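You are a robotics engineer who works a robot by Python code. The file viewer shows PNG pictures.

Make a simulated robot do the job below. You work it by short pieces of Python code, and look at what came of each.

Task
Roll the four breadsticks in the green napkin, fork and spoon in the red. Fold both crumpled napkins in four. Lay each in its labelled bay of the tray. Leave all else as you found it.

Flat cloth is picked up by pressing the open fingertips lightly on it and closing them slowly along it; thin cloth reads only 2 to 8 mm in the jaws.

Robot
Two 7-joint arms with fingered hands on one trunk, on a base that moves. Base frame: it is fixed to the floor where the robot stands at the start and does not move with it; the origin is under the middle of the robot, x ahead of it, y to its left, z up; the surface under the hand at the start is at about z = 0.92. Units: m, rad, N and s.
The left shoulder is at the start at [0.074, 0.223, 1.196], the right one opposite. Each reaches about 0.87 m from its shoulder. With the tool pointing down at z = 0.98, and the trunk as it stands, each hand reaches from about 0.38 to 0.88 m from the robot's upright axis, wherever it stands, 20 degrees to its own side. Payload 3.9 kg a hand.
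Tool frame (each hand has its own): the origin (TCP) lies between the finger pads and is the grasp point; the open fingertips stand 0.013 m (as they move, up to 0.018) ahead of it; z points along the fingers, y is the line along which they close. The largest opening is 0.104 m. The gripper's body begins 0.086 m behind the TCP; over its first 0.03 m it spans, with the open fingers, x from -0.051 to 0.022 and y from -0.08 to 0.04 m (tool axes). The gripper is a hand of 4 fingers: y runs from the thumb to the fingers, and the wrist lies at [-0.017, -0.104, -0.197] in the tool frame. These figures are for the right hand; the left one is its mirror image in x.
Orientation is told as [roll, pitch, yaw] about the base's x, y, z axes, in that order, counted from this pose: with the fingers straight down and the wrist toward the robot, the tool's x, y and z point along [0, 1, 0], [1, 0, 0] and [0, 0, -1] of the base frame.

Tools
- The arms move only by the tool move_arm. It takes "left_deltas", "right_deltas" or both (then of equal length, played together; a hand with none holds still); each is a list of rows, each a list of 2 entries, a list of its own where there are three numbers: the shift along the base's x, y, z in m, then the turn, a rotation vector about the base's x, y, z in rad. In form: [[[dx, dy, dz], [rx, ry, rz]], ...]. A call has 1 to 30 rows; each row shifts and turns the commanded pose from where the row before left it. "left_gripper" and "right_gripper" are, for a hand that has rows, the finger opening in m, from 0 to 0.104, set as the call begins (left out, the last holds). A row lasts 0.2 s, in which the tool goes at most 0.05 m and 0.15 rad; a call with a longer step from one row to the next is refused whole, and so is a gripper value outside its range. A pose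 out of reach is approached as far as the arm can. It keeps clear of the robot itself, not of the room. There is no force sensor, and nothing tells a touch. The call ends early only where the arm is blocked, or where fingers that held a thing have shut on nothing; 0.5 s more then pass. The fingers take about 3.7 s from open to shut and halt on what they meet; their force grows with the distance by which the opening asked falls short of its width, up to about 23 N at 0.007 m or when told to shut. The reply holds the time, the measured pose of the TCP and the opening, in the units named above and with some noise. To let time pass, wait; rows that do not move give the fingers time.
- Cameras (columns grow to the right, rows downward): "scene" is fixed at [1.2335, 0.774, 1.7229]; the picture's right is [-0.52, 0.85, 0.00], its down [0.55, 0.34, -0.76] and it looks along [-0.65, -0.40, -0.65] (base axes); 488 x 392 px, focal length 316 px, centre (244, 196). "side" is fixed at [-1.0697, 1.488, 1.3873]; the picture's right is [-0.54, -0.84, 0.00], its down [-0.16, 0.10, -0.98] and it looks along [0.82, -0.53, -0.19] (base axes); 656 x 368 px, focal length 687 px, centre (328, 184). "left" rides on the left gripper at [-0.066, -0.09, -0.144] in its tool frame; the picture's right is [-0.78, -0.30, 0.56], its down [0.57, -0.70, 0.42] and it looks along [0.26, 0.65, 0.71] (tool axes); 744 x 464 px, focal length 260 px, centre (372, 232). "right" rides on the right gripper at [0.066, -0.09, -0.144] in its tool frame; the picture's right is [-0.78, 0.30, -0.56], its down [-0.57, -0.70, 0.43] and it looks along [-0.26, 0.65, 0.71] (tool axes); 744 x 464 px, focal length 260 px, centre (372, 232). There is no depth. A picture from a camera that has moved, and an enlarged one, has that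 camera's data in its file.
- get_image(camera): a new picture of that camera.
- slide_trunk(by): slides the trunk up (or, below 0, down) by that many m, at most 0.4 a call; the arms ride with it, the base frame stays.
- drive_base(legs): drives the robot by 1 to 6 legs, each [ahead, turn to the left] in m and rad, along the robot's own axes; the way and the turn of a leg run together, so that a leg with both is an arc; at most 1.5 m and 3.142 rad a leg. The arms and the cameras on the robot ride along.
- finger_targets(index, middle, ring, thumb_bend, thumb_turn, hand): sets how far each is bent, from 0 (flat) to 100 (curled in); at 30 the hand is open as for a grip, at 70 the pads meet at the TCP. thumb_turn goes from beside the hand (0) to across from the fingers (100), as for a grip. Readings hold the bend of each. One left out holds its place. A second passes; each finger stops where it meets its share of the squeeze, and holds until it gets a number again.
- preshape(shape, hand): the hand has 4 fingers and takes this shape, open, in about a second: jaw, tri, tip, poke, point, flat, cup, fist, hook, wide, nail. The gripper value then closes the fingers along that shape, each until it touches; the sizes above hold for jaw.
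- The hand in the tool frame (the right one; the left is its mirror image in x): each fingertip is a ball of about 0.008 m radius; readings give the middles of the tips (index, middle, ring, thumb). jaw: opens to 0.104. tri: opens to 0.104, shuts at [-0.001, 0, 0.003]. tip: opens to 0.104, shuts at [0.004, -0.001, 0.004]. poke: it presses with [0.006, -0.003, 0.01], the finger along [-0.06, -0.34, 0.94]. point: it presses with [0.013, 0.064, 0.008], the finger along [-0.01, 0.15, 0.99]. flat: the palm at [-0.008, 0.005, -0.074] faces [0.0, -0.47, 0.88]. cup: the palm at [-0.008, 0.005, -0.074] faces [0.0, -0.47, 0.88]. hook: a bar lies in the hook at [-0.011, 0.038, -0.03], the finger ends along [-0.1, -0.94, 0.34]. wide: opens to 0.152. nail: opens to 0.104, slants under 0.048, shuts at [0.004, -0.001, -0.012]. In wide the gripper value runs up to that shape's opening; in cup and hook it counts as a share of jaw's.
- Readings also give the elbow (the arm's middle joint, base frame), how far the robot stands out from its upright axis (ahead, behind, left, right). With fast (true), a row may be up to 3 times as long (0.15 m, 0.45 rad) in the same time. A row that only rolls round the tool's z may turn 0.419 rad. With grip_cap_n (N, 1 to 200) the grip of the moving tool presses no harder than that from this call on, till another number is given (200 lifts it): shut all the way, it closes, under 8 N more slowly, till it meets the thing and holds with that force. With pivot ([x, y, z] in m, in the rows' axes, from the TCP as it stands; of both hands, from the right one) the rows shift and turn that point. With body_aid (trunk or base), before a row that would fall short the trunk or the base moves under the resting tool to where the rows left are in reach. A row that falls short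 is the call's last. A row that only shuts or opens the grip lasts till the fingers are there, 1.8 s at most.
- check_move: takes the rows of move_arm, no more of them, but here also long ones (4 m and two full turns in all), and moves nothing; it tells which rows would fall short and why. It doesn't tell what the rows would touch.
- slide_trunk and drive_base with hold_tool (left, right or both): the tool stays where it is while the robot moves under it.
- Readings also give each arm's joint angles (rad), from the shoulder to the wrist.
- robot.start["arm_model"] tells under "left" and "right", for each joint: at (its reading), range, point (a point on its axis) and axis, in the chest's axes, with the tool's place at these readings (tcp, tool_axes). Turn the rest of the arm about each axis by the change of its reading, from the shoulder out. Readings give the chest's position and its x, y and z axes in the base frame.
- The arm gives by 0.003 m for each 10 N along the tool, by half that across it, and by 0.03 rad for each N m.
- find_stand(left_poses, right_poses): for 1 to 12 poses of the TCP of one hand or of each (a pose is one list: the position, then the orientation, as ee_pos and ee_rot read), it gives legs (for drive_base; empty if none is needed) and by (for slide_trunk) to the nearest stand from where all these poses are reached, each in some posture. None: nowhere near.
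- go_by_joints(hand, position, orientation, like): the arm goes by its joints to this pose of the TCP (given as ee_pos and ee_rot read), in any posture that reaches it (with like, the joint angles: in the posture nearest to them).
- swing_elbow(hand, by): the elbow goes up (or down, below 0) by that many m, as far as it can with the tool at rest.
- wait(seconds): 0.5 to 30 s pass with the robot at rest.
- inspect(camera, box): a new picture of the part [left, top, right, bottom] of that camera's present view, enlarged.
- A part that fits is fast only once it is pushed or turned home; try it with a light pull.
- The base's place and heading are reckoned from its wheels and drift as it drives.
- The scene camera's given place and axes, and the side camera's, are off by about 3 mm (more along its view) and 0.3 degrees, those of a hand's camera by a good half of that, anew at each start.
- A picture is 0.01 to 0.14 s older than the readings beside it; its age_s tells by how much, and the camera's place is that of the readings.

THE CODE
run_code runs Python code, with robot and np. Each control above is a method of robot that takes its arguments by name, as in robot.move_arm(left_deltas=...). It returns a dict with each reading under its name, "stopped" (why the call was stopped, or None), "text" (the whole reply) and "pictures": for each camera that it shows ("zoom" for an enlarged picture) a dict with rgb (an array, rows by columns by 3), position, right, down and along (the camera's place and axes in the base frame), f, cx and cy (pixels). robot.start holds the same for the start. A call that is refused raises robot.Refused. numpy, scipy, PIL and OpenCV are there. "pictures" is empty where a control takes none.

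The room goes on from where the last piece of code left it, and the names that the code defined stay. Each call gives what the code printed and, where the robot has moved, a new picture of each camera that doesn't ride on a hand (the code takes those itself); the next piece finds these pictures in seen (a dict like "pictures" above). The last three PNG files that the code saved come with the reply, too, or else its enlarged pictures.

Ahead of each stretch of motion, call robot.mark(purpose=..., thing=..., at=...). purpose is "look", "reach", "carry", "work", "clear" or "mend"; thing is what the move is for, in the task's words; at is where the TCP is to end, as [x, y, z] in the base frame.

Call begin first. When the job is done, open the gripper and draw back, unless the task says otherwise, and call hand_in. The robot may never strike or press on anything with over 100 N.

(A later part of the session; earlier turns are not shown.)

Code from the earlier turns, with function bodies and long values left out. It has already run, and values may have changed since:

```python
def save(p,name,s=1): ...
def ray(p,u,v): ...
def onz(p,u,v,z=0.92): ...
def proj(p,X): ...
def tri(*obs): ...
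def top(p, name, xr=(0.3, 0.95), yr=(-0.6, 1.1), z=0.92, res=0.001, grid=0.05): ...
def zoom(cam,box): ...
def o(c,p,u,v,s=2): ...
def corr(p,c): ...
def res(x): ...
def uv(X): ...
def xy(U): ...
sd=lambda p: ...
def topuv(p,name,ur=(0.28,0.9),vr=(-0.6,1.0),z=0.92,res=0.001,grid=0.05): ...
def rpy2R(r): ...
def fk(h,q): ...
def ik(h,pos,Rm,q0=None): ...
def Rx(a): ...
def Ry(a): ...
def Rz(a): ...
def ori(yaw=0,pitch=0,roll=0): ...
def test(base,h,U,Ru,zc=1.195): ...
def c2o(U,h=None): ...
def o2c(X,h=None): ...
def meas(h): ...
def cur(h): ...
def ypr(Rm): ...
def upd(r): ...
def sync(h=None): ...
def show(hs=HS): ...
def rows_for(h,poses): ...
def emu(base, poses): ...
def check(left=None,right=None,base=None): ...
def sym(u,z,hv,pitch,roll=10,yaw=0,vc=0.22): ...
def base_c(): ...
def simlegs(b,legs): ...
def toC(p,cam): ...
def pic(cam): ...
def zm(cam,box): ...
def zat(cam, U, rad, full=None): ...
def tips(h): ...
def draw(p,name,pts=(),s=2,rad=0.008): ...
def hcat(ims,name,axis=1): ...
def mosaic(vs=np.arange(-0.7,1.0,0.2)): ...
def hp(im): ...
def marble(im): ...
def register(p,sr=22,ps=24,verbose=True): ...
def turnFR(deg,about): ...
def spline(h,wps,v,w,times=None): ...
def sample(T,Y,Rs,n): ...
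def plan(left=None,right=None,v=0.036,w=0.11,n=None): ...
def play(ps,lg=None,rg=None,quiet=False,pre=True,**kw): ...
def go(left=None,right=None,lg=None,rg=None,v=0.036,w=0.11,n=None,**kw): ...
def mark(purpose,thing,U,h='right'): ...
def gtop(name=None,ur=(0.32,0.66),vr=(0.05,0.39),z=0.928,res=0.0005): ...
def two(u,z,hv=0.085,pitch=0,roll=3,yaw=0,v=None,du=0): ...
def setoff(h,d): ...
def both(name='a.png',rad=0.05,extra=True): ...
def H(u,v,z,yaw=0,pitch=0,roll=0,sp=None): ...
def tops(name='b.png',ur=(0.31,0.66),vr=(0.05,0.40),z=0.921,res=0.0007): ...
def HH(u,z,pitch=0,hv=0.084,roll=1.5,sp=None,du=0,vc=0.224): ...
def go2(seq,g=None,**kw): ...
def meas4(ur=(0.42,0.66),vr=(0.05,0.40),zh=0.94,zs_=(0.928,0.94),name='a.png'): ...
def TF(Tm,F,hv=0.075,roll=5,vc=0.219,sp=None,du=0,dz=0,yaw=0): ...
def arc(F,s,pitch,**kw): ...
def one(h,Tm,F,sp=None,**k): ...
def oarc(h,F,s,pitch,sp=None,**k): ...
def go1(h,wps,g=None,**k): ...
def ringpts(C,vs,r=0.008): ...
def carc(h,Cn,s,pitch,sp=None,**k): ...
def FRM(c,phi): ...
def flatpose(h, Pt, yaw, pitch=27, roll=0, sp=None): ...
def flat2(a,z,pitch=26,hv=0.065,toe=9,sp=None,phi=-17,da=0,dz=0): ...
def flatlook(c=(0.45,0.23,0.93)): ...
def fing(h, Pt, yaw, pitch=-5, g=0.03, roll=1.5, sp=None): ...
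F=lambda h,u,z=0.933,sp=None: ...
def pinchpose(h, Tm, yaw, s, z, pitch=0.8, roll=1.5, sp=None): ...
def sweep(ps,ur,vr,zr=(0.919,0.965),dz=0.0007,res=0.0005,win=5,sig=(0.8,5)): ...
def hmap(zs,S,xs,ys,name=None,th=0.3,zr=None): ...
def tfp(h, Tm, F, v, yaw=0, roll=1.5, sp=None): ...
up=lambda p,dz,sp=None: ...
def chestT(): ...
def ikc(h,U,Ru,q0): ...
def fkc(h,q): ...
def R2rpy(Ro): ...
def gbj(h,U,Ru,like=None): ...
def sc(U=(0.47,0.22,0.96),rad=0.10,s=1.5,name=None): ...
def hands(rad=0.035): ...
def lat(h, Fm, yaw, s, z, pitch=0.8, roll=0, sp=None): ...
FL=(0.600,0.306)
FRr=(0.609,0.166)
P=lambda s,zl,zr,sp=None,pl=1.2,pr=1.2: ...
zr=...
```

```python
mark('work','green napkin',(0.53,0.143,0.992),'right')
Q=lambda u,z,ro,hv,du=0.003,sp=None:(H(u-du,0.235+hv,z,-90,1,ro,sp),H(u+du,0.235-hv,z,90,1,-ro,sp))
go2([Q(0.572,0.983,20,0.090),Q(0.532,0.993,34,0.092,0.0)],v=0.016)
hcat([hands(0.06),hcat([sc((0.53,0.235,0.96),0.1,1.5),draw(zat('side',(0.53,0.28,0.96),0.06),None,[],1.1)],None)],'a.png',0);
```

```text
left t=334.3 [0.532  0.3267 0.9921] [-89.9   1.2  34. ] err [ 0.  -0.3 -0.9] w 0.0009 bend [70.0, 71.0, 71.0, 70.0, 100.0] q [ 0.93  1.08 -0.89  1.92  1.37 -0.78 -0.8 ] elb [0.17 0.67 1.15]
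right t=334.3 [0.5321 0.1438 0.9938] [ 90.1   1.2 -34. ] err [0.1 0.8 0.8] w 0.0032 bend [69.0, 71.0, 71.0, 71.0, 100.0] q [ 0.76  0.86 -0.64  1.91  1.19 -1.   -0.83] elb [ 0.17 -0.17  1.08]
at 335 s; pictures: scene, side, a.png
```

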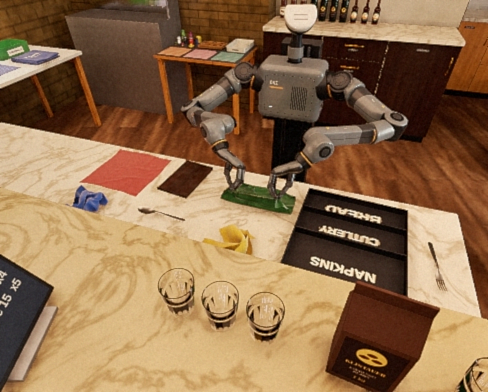

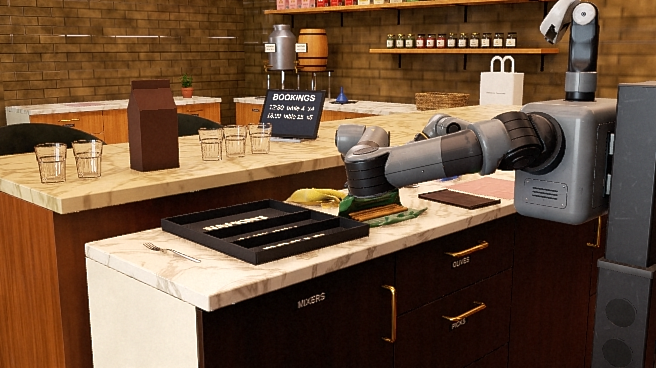

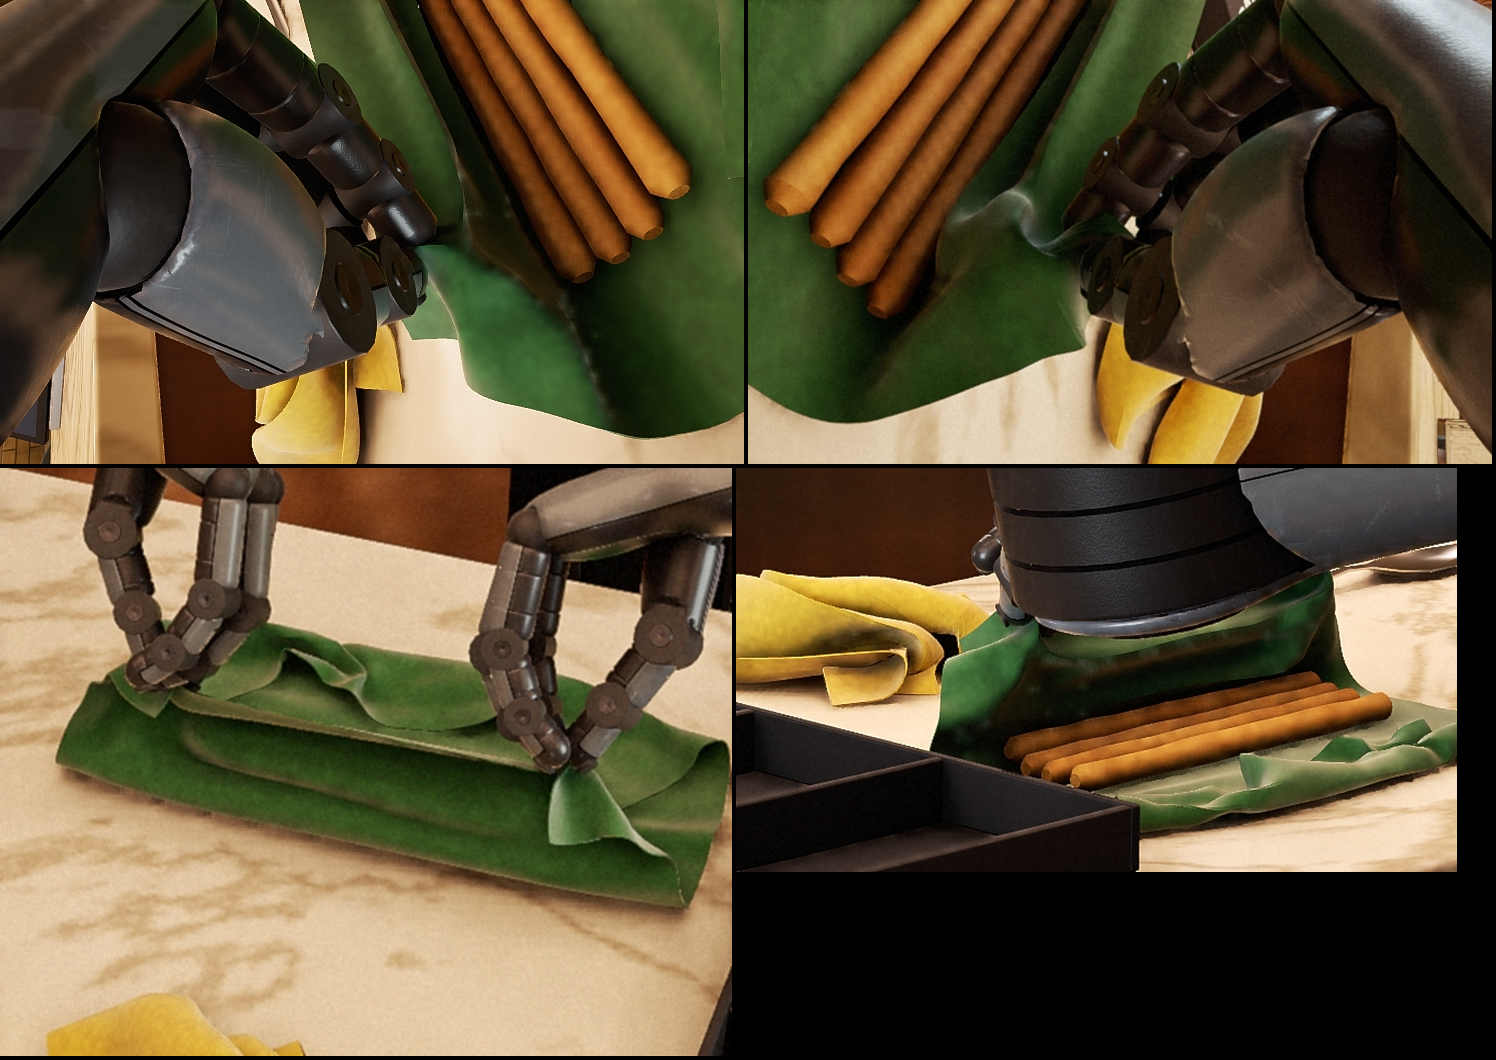

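```python
mark('work','green napkin',(0.478,0.143,0.948),'right')
go2([Q(0.497,0.975,46,0.092,0.0),Q(0.478,0.950,50,0.092,0.001)],v=0.013)
hcat([hands(0.06),hcat([sc((0.50,0.235,0.95),0.1,1.5),draw(zat('side',(0.50,0.28,0.95),0.06),None,[],1.1)],None)],'a.png',0)
meas4(ur=(0.40,0.58),vr=(0.07,0.39),zh=0.927,zs_=(0.925,0.94),name='b.png')
```

```text
left t=336.6 [0.4769 0.3266 0.9501] [-90.2   0.9  50. ] err [-0.1 -0.4  0.1] w 0.0009 bend [70.0, 71.0, 71.0, 71.0, 100.0] q [ 0.56  1.15 -0.88  2.19  0.66 -0.53 -0.54] elb [0.1 0.7 1.1]
right t=336.6 [0.4786 0.1438 0.9507] [ 90.    1.1 -49.9] err [-0.4  0.8  0.7] w 0.0032 bend [69.0, 71.0, 71.0, 71.0, 100.0] q [ 0.4   0.9  -0.68  2.17  0.67 -0.74 -0.74] elb [ 0.09 -0.2   1.03]
at 337 s; pictures: scene, side, a.png, b.png
```

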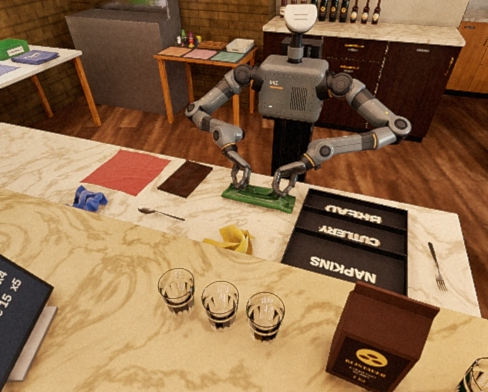

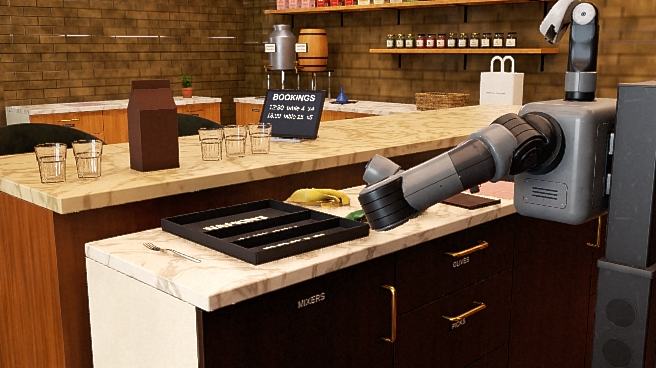

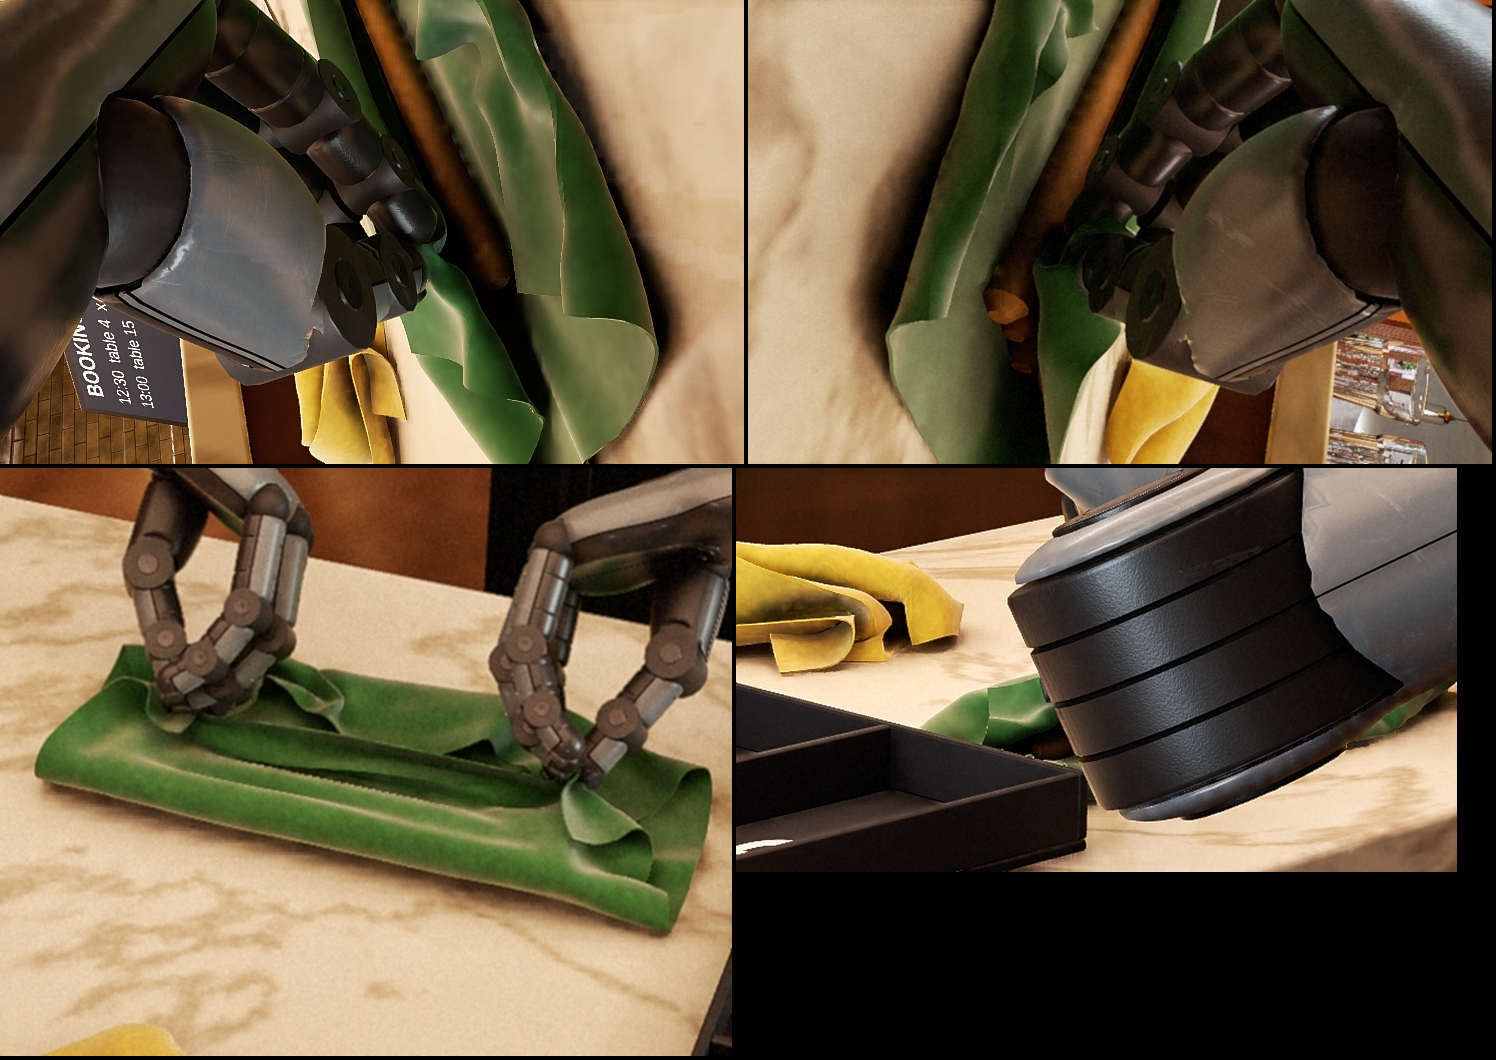

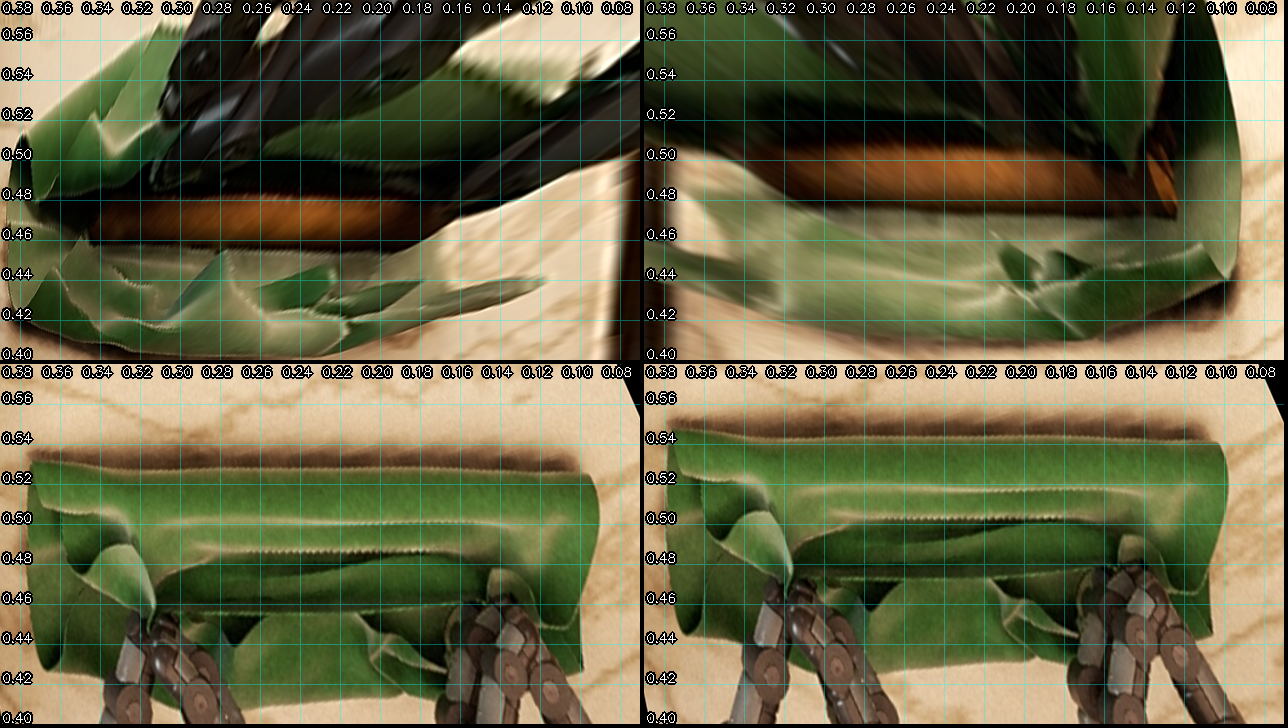

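```python
show()
```

```text
left t=336.6 [0.4769 0.3266 0.9501] [-90.2   0.9  50. ] err [-0.1 -0.4  0.1] w 0.0009 bend [70.0, 71.0, 71.0, 71.0, 100.0] q [ 0.56  1.15 -0.88  2.19  0.66 -0.53 -0.54] elb [0.1 0.7 1.1]
right t=336.6 [0.4786 0.1438 0.9507] [ 90.    1.1 -49.9] err [-0.4  0.8  0.7] w 0.0032 bend [69.0, 71.0, 71.0, 71.0, 100.0] q [ 0.4   0.9  -0.68  2.17  0.67 -0.74 -0.74] elb [ 0.09 -0.2   1.03]
at 337 s; pictures: none, as the robot has not moved
```

```python
both('a.png',0.06)
print(tips('left').round(4)); print(tips('right').round(4))
```

```text
[[0.4757 0.3186 0.9419]
 [0.4852 0.3214 0.9564]
 [0.4965 0.3236 0.9737]
 [0.4777 0.3304 0.9508]]
[[0.4764 0.154  0.9411]
 [0.487  0.149  0.9579]
 [0.4977 0.1484 0.9739]
 [0.4783 0.1425 0.9521]]
at 337 s; pictures: a.png, b.png
```

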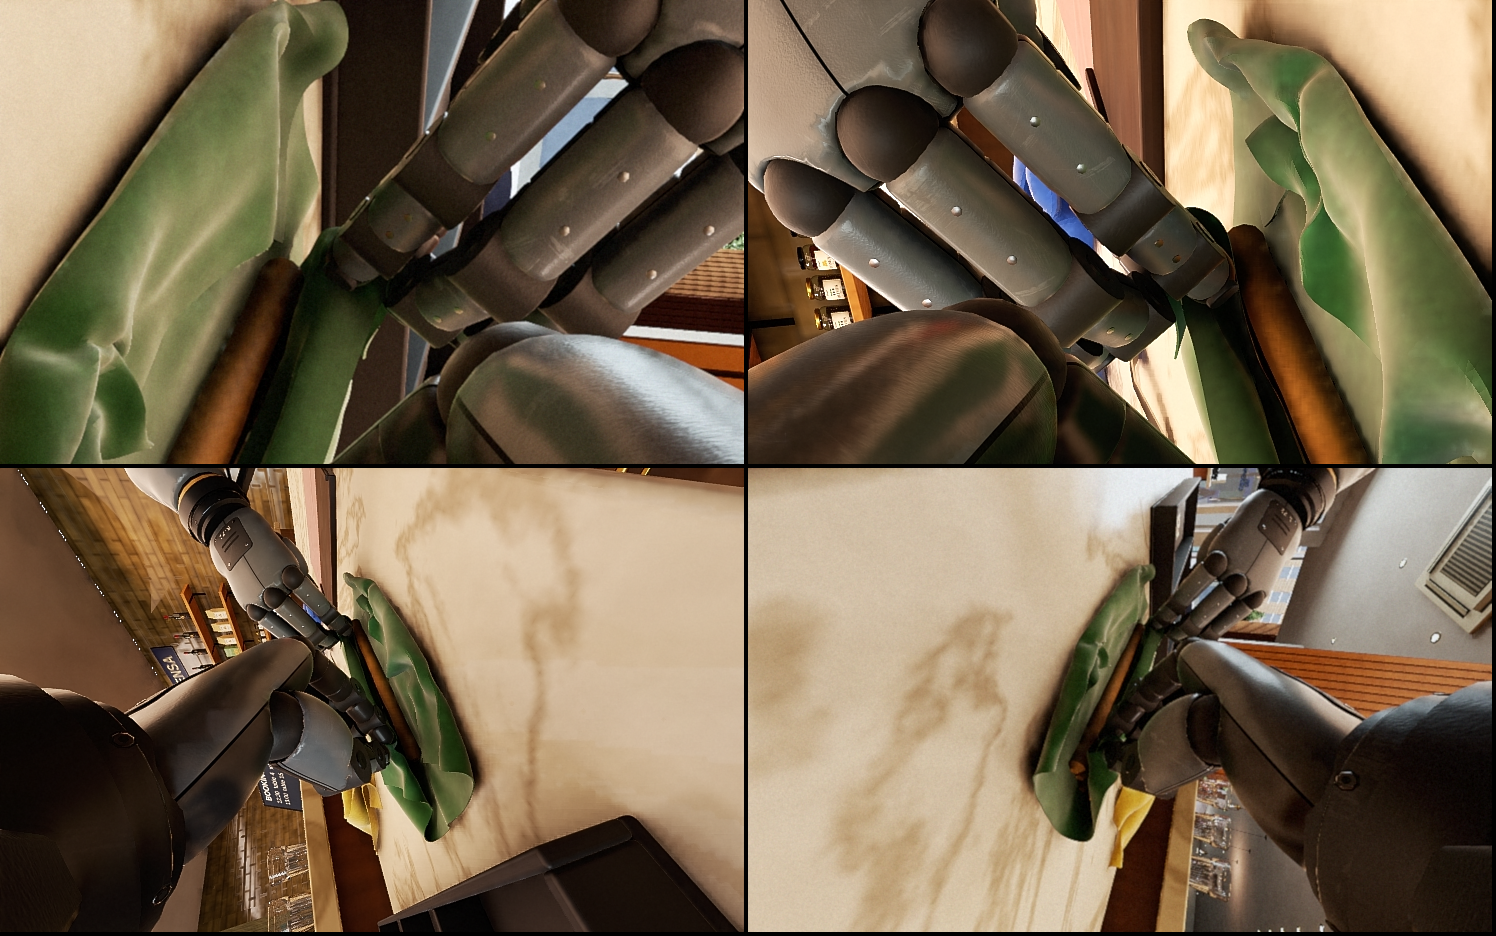

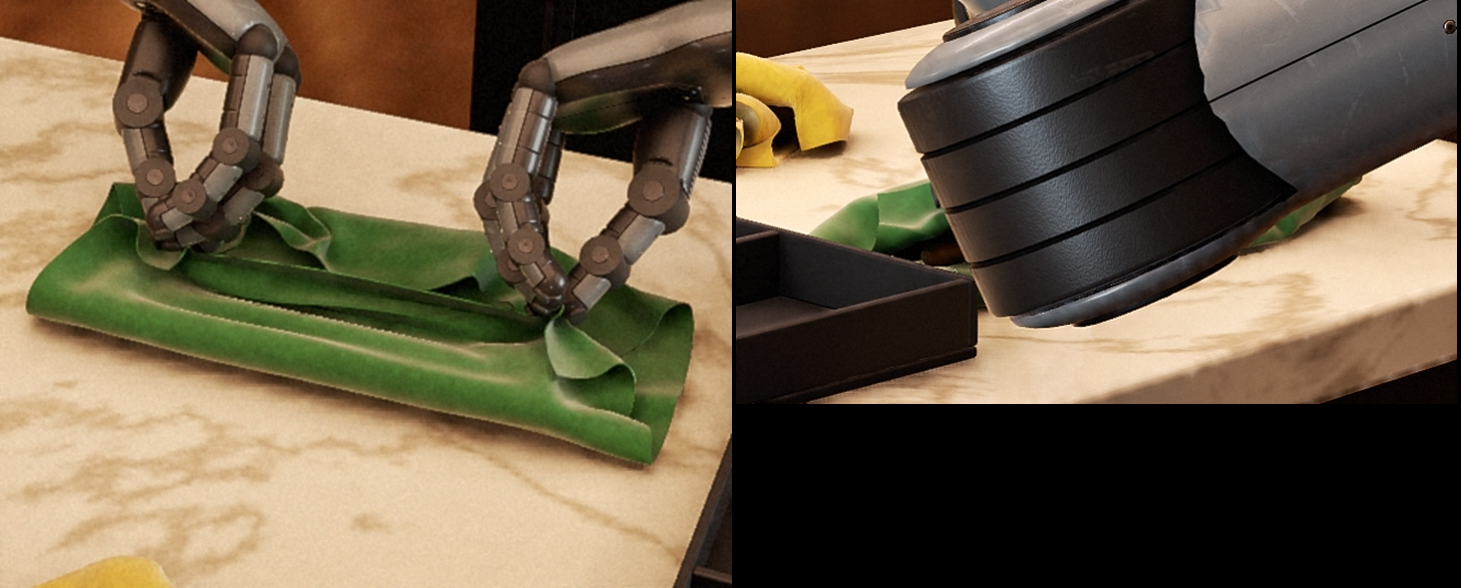

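```python
mark('work','green napkin',(0.464,0.14,0.949))
go2([Q(0.464,0.949,52,0.096,0.001)],v=0.008); show()
both('a.png',0.06)
```

```text
left t=337.5 [0.4621 0.3299 0.9493] [-90.1   1.1  52.3] err [-0.9 -1.1  0.3] w 0.0008 bend [70.0, 71.0, 71.0, 71.0, 100.0] q [ 0.46  1.16 -0.84  2.23  0.55 -0.52 -0.51] elb [0.08 0.7  1.09]
right t=337.5 [0.4646 0.14   0.9496] [ 90.4   1.  -51.9] err [-0.4  1.   0.6] w 0.003 bend [68.0, 71.0, 71.0, 71.0, 100.0] q [ 0.34  0.92 -0.67  2.22  0.6  -0.71 -0.74] elb [ 0.08 -0.2   1.03]
left t=337.5 [0.4621 0.3299 0.9493] [-90.1   1.1  52.3] err [-0.9 -1.1  0.3] w 0.0008 bend [70.0, 71.0, 71.0, 71.0, 100.0] q [ 0.46  1.16 -0.84  2.23  0.55 -0.52 -0.51] elb [0.08 0.7  1.09]
right t=337.5 [0.4646 0.14   0.9496] [ 90.4   1.  -51.9] err [-0.4  1.   0.6] w 0.003 bend [68.0, 71.0, 71.0, 71.0, 100.0] q [ 0.34  0.92 -0.67  2.22  0.6  -0.71 -0.74] elb [ 0.08 -0.2   1.03]
at 339 s; pictures: scene, side, a.png, b.png
```

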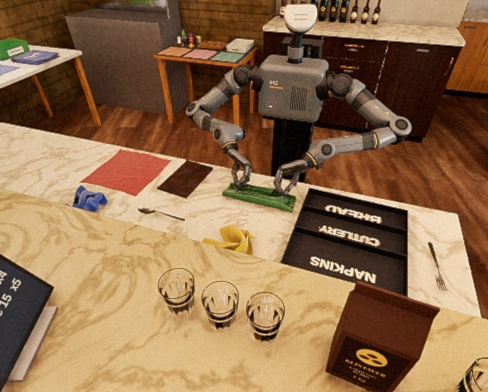

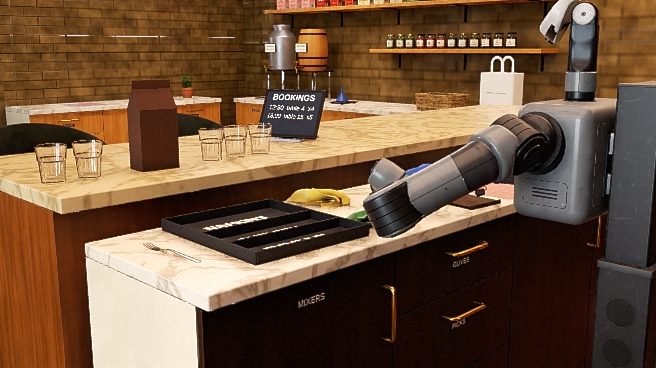

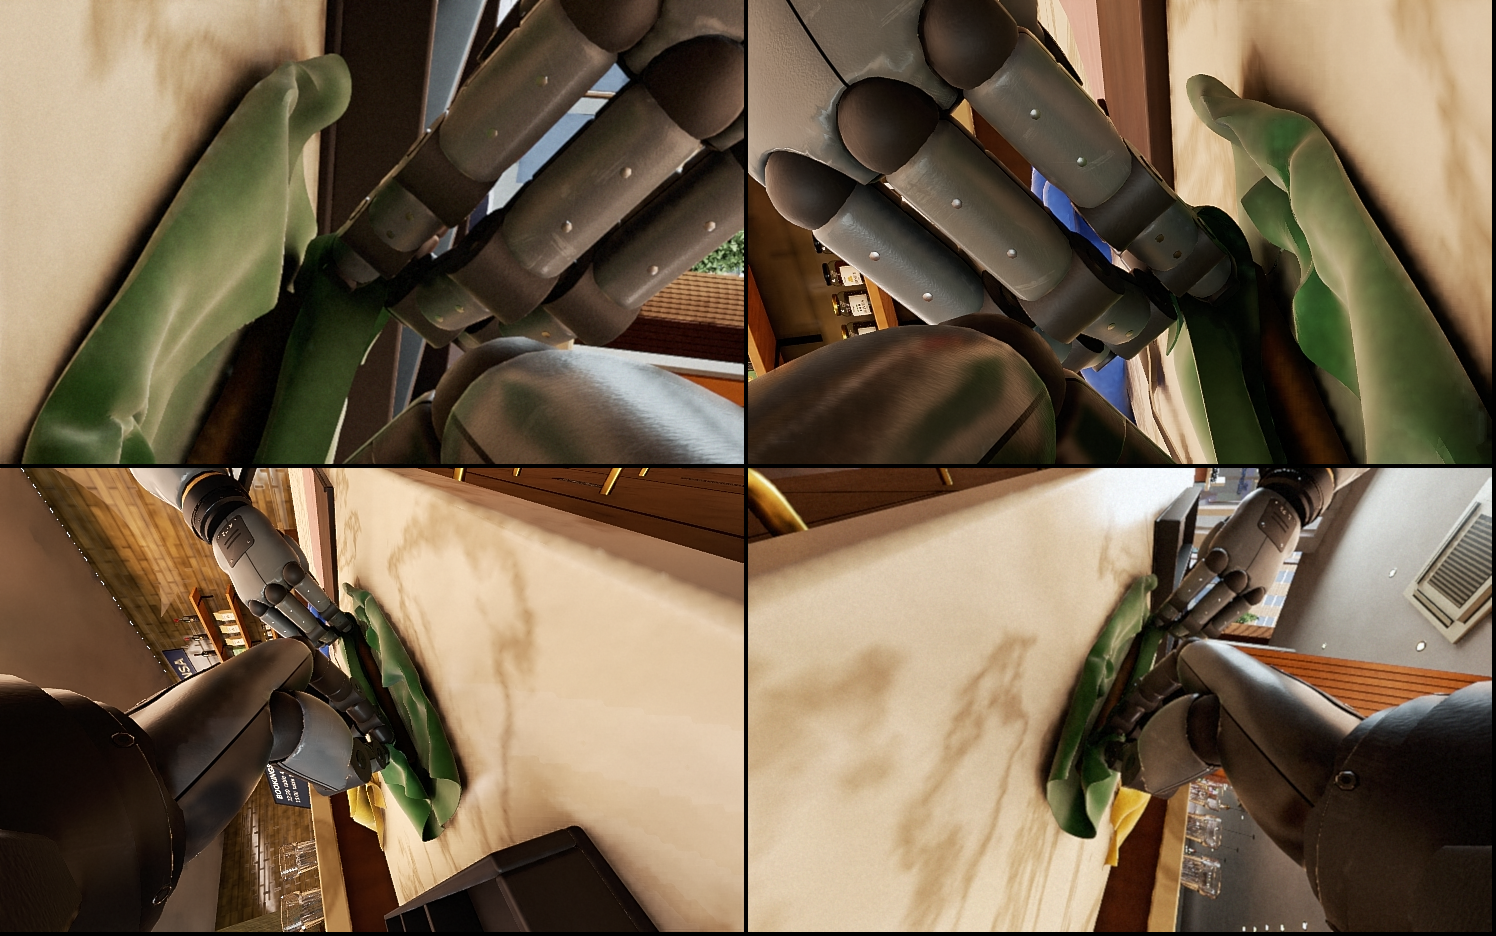

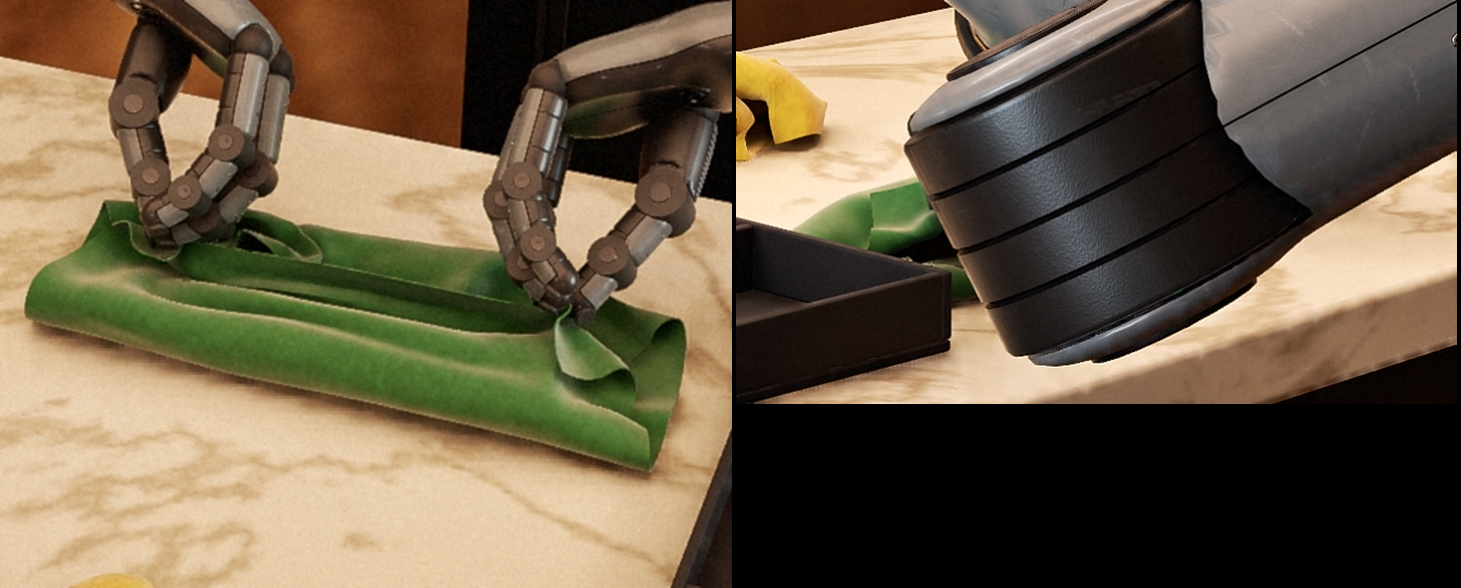

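```python
mark('clear','green napkin',(0.455,0.135,1.01))
go2([Q(0.462,0.950,52,0.096,0.001)],g=0.03,n=4)
go2([Q(0.455,0.975,48,0.097,0.001),Q(0.45,1.02,35,0.10,0.001)],v=0.02); show()
both('a.png',0.06)
```

```text
left t=340.6 [0.4603 0.3314 0.9494] [-90.1   1.   52.1] err [-0.7  0.4 -0.6] w 0.0314 bend [59.0, 58.0, 58.0, 58.0, 100.0] q [ 0.46  1.16 -0.84  2.24  0.55 -0.52 -0.51] elb [0.08 0.7  1.09]
right t=340.6 [0.4629 0.1393 0.9499] [ 90.2   0.9 -51.9] err [-0.1  0.3 -0.1] w 0.0306 bend [59.0, 59.0, 58.0, 58.0, 100.0] q [ 0.33  0.92 -0.66  2.23  0.6  -0.72 -0.74] elb [ 0.08 -0.2   1.03]
left t=341.9 [0.4486 0.3348 1.0198] [-90.1   0.9  35.3] err [-0.4 -0.2 -0.2] w 0.0314 bend [59.0, 58.0, 58.0, 58.0, 100.0] q [ 0.83  1.34 -0.82  2.28  1.3  -0.73 -0.6 ] elb [0.11 0.71 1.18]
right t=341.9 [0.4513 0.1351 1.0196] [ 90.    0.9 -34.9] err [ 0.3  0.1 -0.4] w 0.0306 bend [59.0, 59.0, 58.0, 58.0, 100.0] q [ 0.61  1.03 -0.55  2.25  1.14 -1.02 -0.65] elb [ 0.13 -0.21  1.09]
left t=341.9 [0.4486 0.3348 1.0198] [-90.1   0.9  35.3] err [-0.4 -0.2 -0.2] w 0.0314 bend [59.0, 58.0, 58.0, 58.0, 100.0] q [ 0.83  1.34 -0.82  2.28  1.3  -0.73 -0.6 ] elb [0.11 0.71 1.18]
right t=341.9 [0.4513 0.1351 1.0196] [ 90.    0.9 -34.9] err [ 0.3  0.1 -0.4] w 0.0306 bend [59.0, 59.0, 58.0, 58.0, 100.0] q [ 0.61  1.03 -0.55  2.25  1.14 -1.02 -0.65] elb [ 0.13 -0.21  1.09]
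at 342 s; pictures: scene, side, a.png, b.png
```

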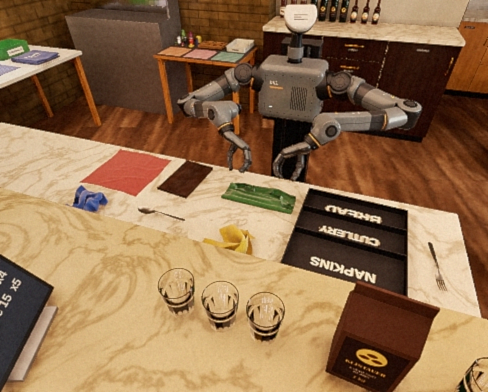

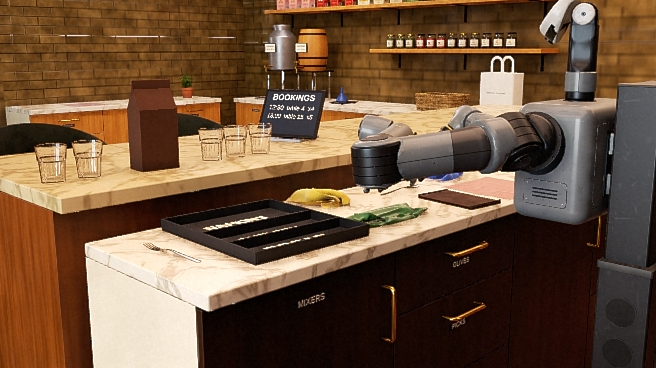

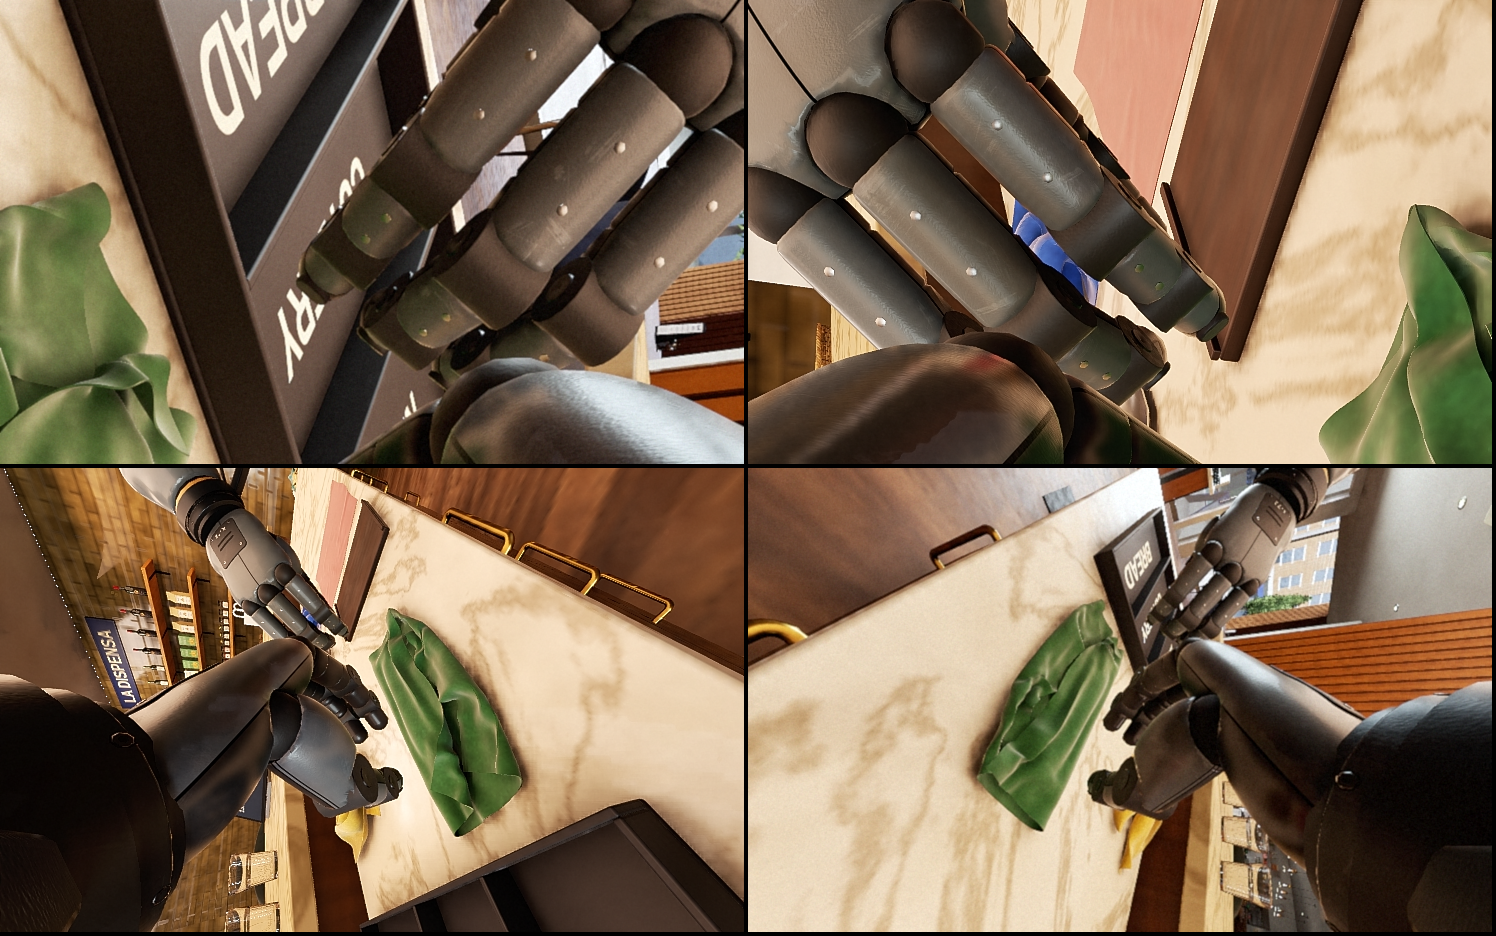

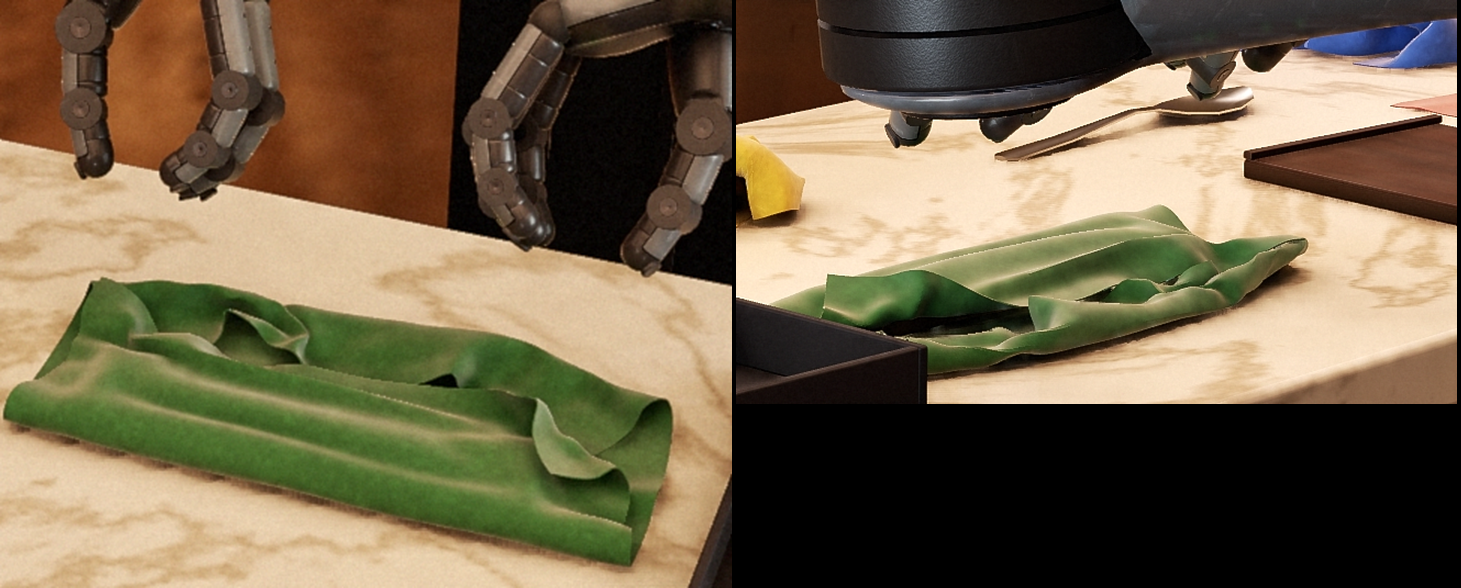

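```python
meas4((0.38,0.56),(0.06,0.40),0.938,(0.928,0.94))
l,r_=pic('left'),pic('right')
hcat([draw(zat('left',(0.46,0.27,0.93),0.09,l),None,[],1),draw(zat('right',(0.46,0.20,0.93),0.09,r_),None,[],1)],'b.png')
```

```text
at 342 s; pictures: a.png, b.png
```

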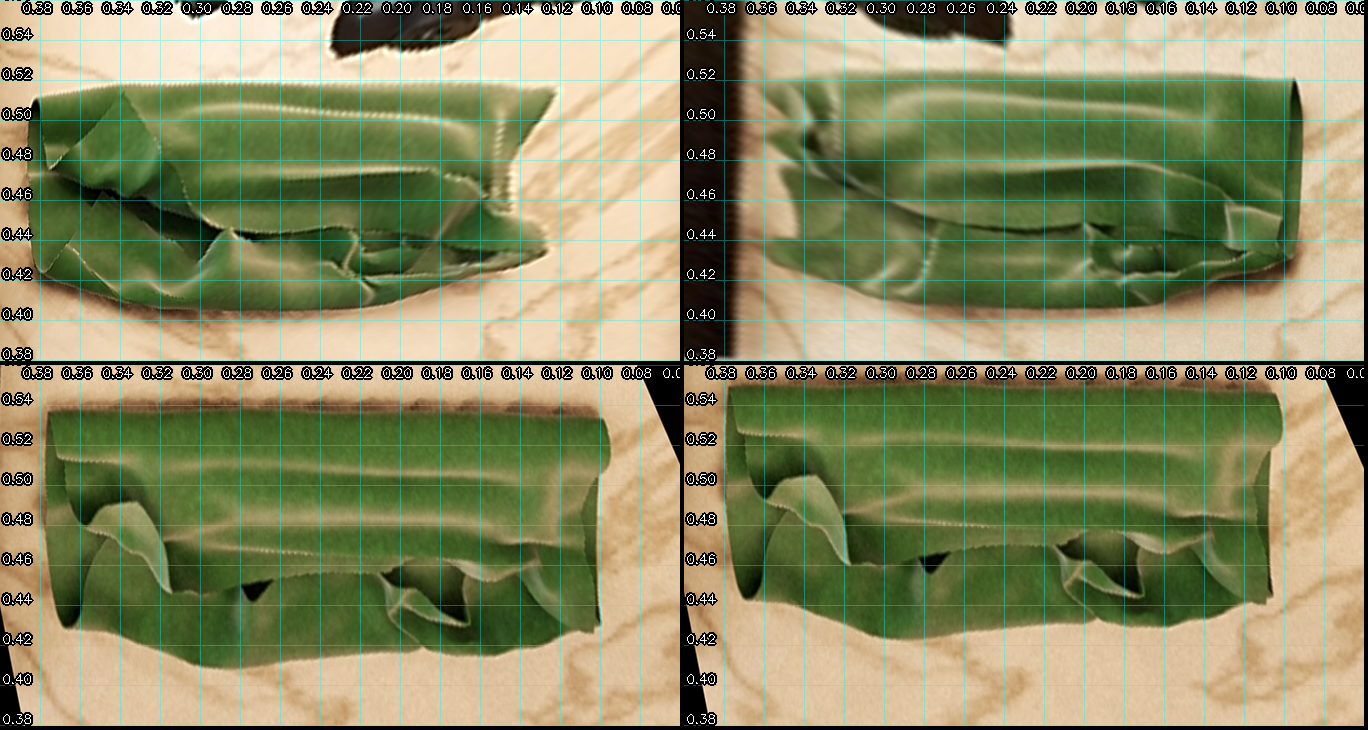

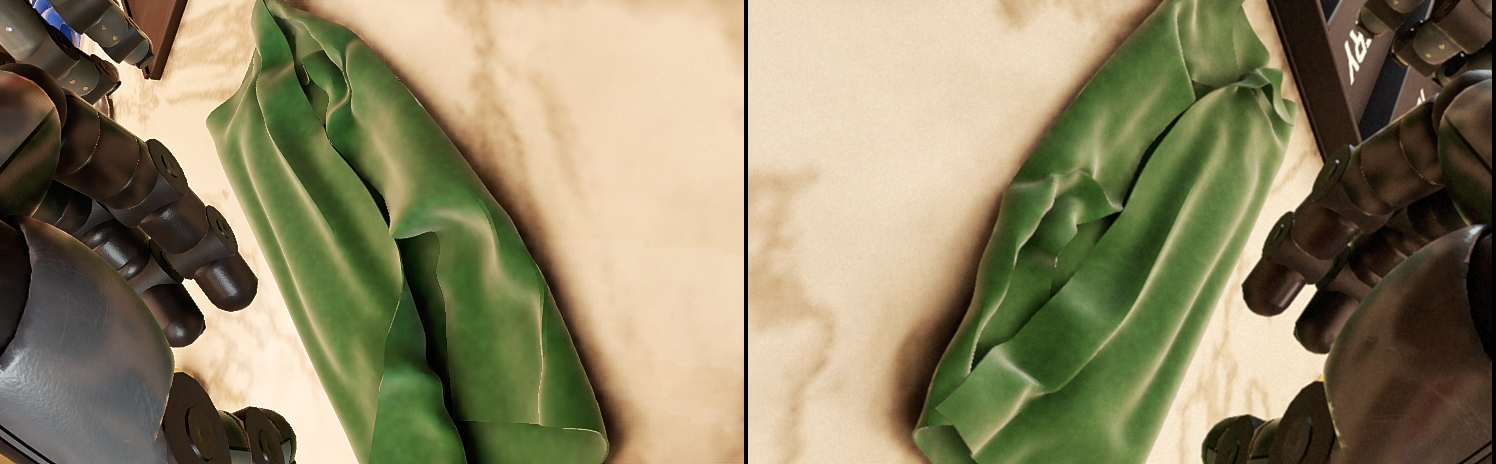

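```python
setoff('left',(0,0,0.0045))
mark('reach','green napkin',(0.413,0.155,0.94))
Lp=lambda z,sp=None:H(0.412,0.312,z,-10,1,-1.5,sp)
Rp=lambda z,sp=None:H(0.412,0.152,z,12,1,1.5,sp)
go2([(H(0.43,0.325,1.015,-45,1,15),H(0.43,0.14,1.015,45,1,-15)),(Lp(0.965),Rp(0.965))],g=0.03); show()
print(tips('left').round(4)); print(tips('right').round(4))
meas4((0.36,0.54),(0.06,0.40),0.935,(0.928,0.94))
hcat([hands(0.05)],'b.png')
```

```text
left t=345.2 [0.4117 0.312  0.9649] [-9.8  0.9 -1.5] err [-0.3 -0.  -0.1] w 0.0314 bend [59.0, 58.0, 58.0, 58.0, 100.0] q [ 0.73  0.99 -0.9   2.3   0.6  -1.4   1.16] elb [0.15 0.66 1.09]
right t=345.2 [0.4114 0.1521 0.9653] [11.9  1.   1.3] err [-0.6  0.1  0.3] w 0.0306 bend [59.0, 59.0, 58.0, 58.0, 100.0] q [ 0.54  0.7  -0.7   2.26  0.45 -1.58  0.92] elb [ 0.14 -0.15  1.01]
left t=345.2 [0.4117 0.312  0.9649] [-9.8  0.9 -1.5] err [-0.3 -0.  -0.1] w 0.0314 bend [59.0, 58.0, 58.0, 58.0, 100.0] q [ 0.73  0.99 -0.9   2.3   0.6  -1.4   1.16] elb [0.15 0.66 1.09]
right t=345.2 [0.4114 0.1521 0.9653] [11.9  1.   1.3] err [-0.6  0.1  0.3] w 0.0306 bend [59.0, 59.0, 58.0, 58.0, 100.0] q [ 0.54  0.7  -0.7   2.26  0.45 -1.58  0.92] elb [ 0.14 -0.15  1.01]
[[0.4328 0.2988 0.9613]
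 [0.4362 0.3193 0.9608]
 [0.4399 0.3402 0.9649]
 [0.3885 0.3153 0.9614]]
[[0.4323 0.1663 0.9626]
 [0.4354 0.1459 0.9615]
 [0.4403 0.1273 0.965 ]
 [0.3876 0.1468 0.962 ]]
at 345 s; pictures: scene, side, a.png, b.png
```

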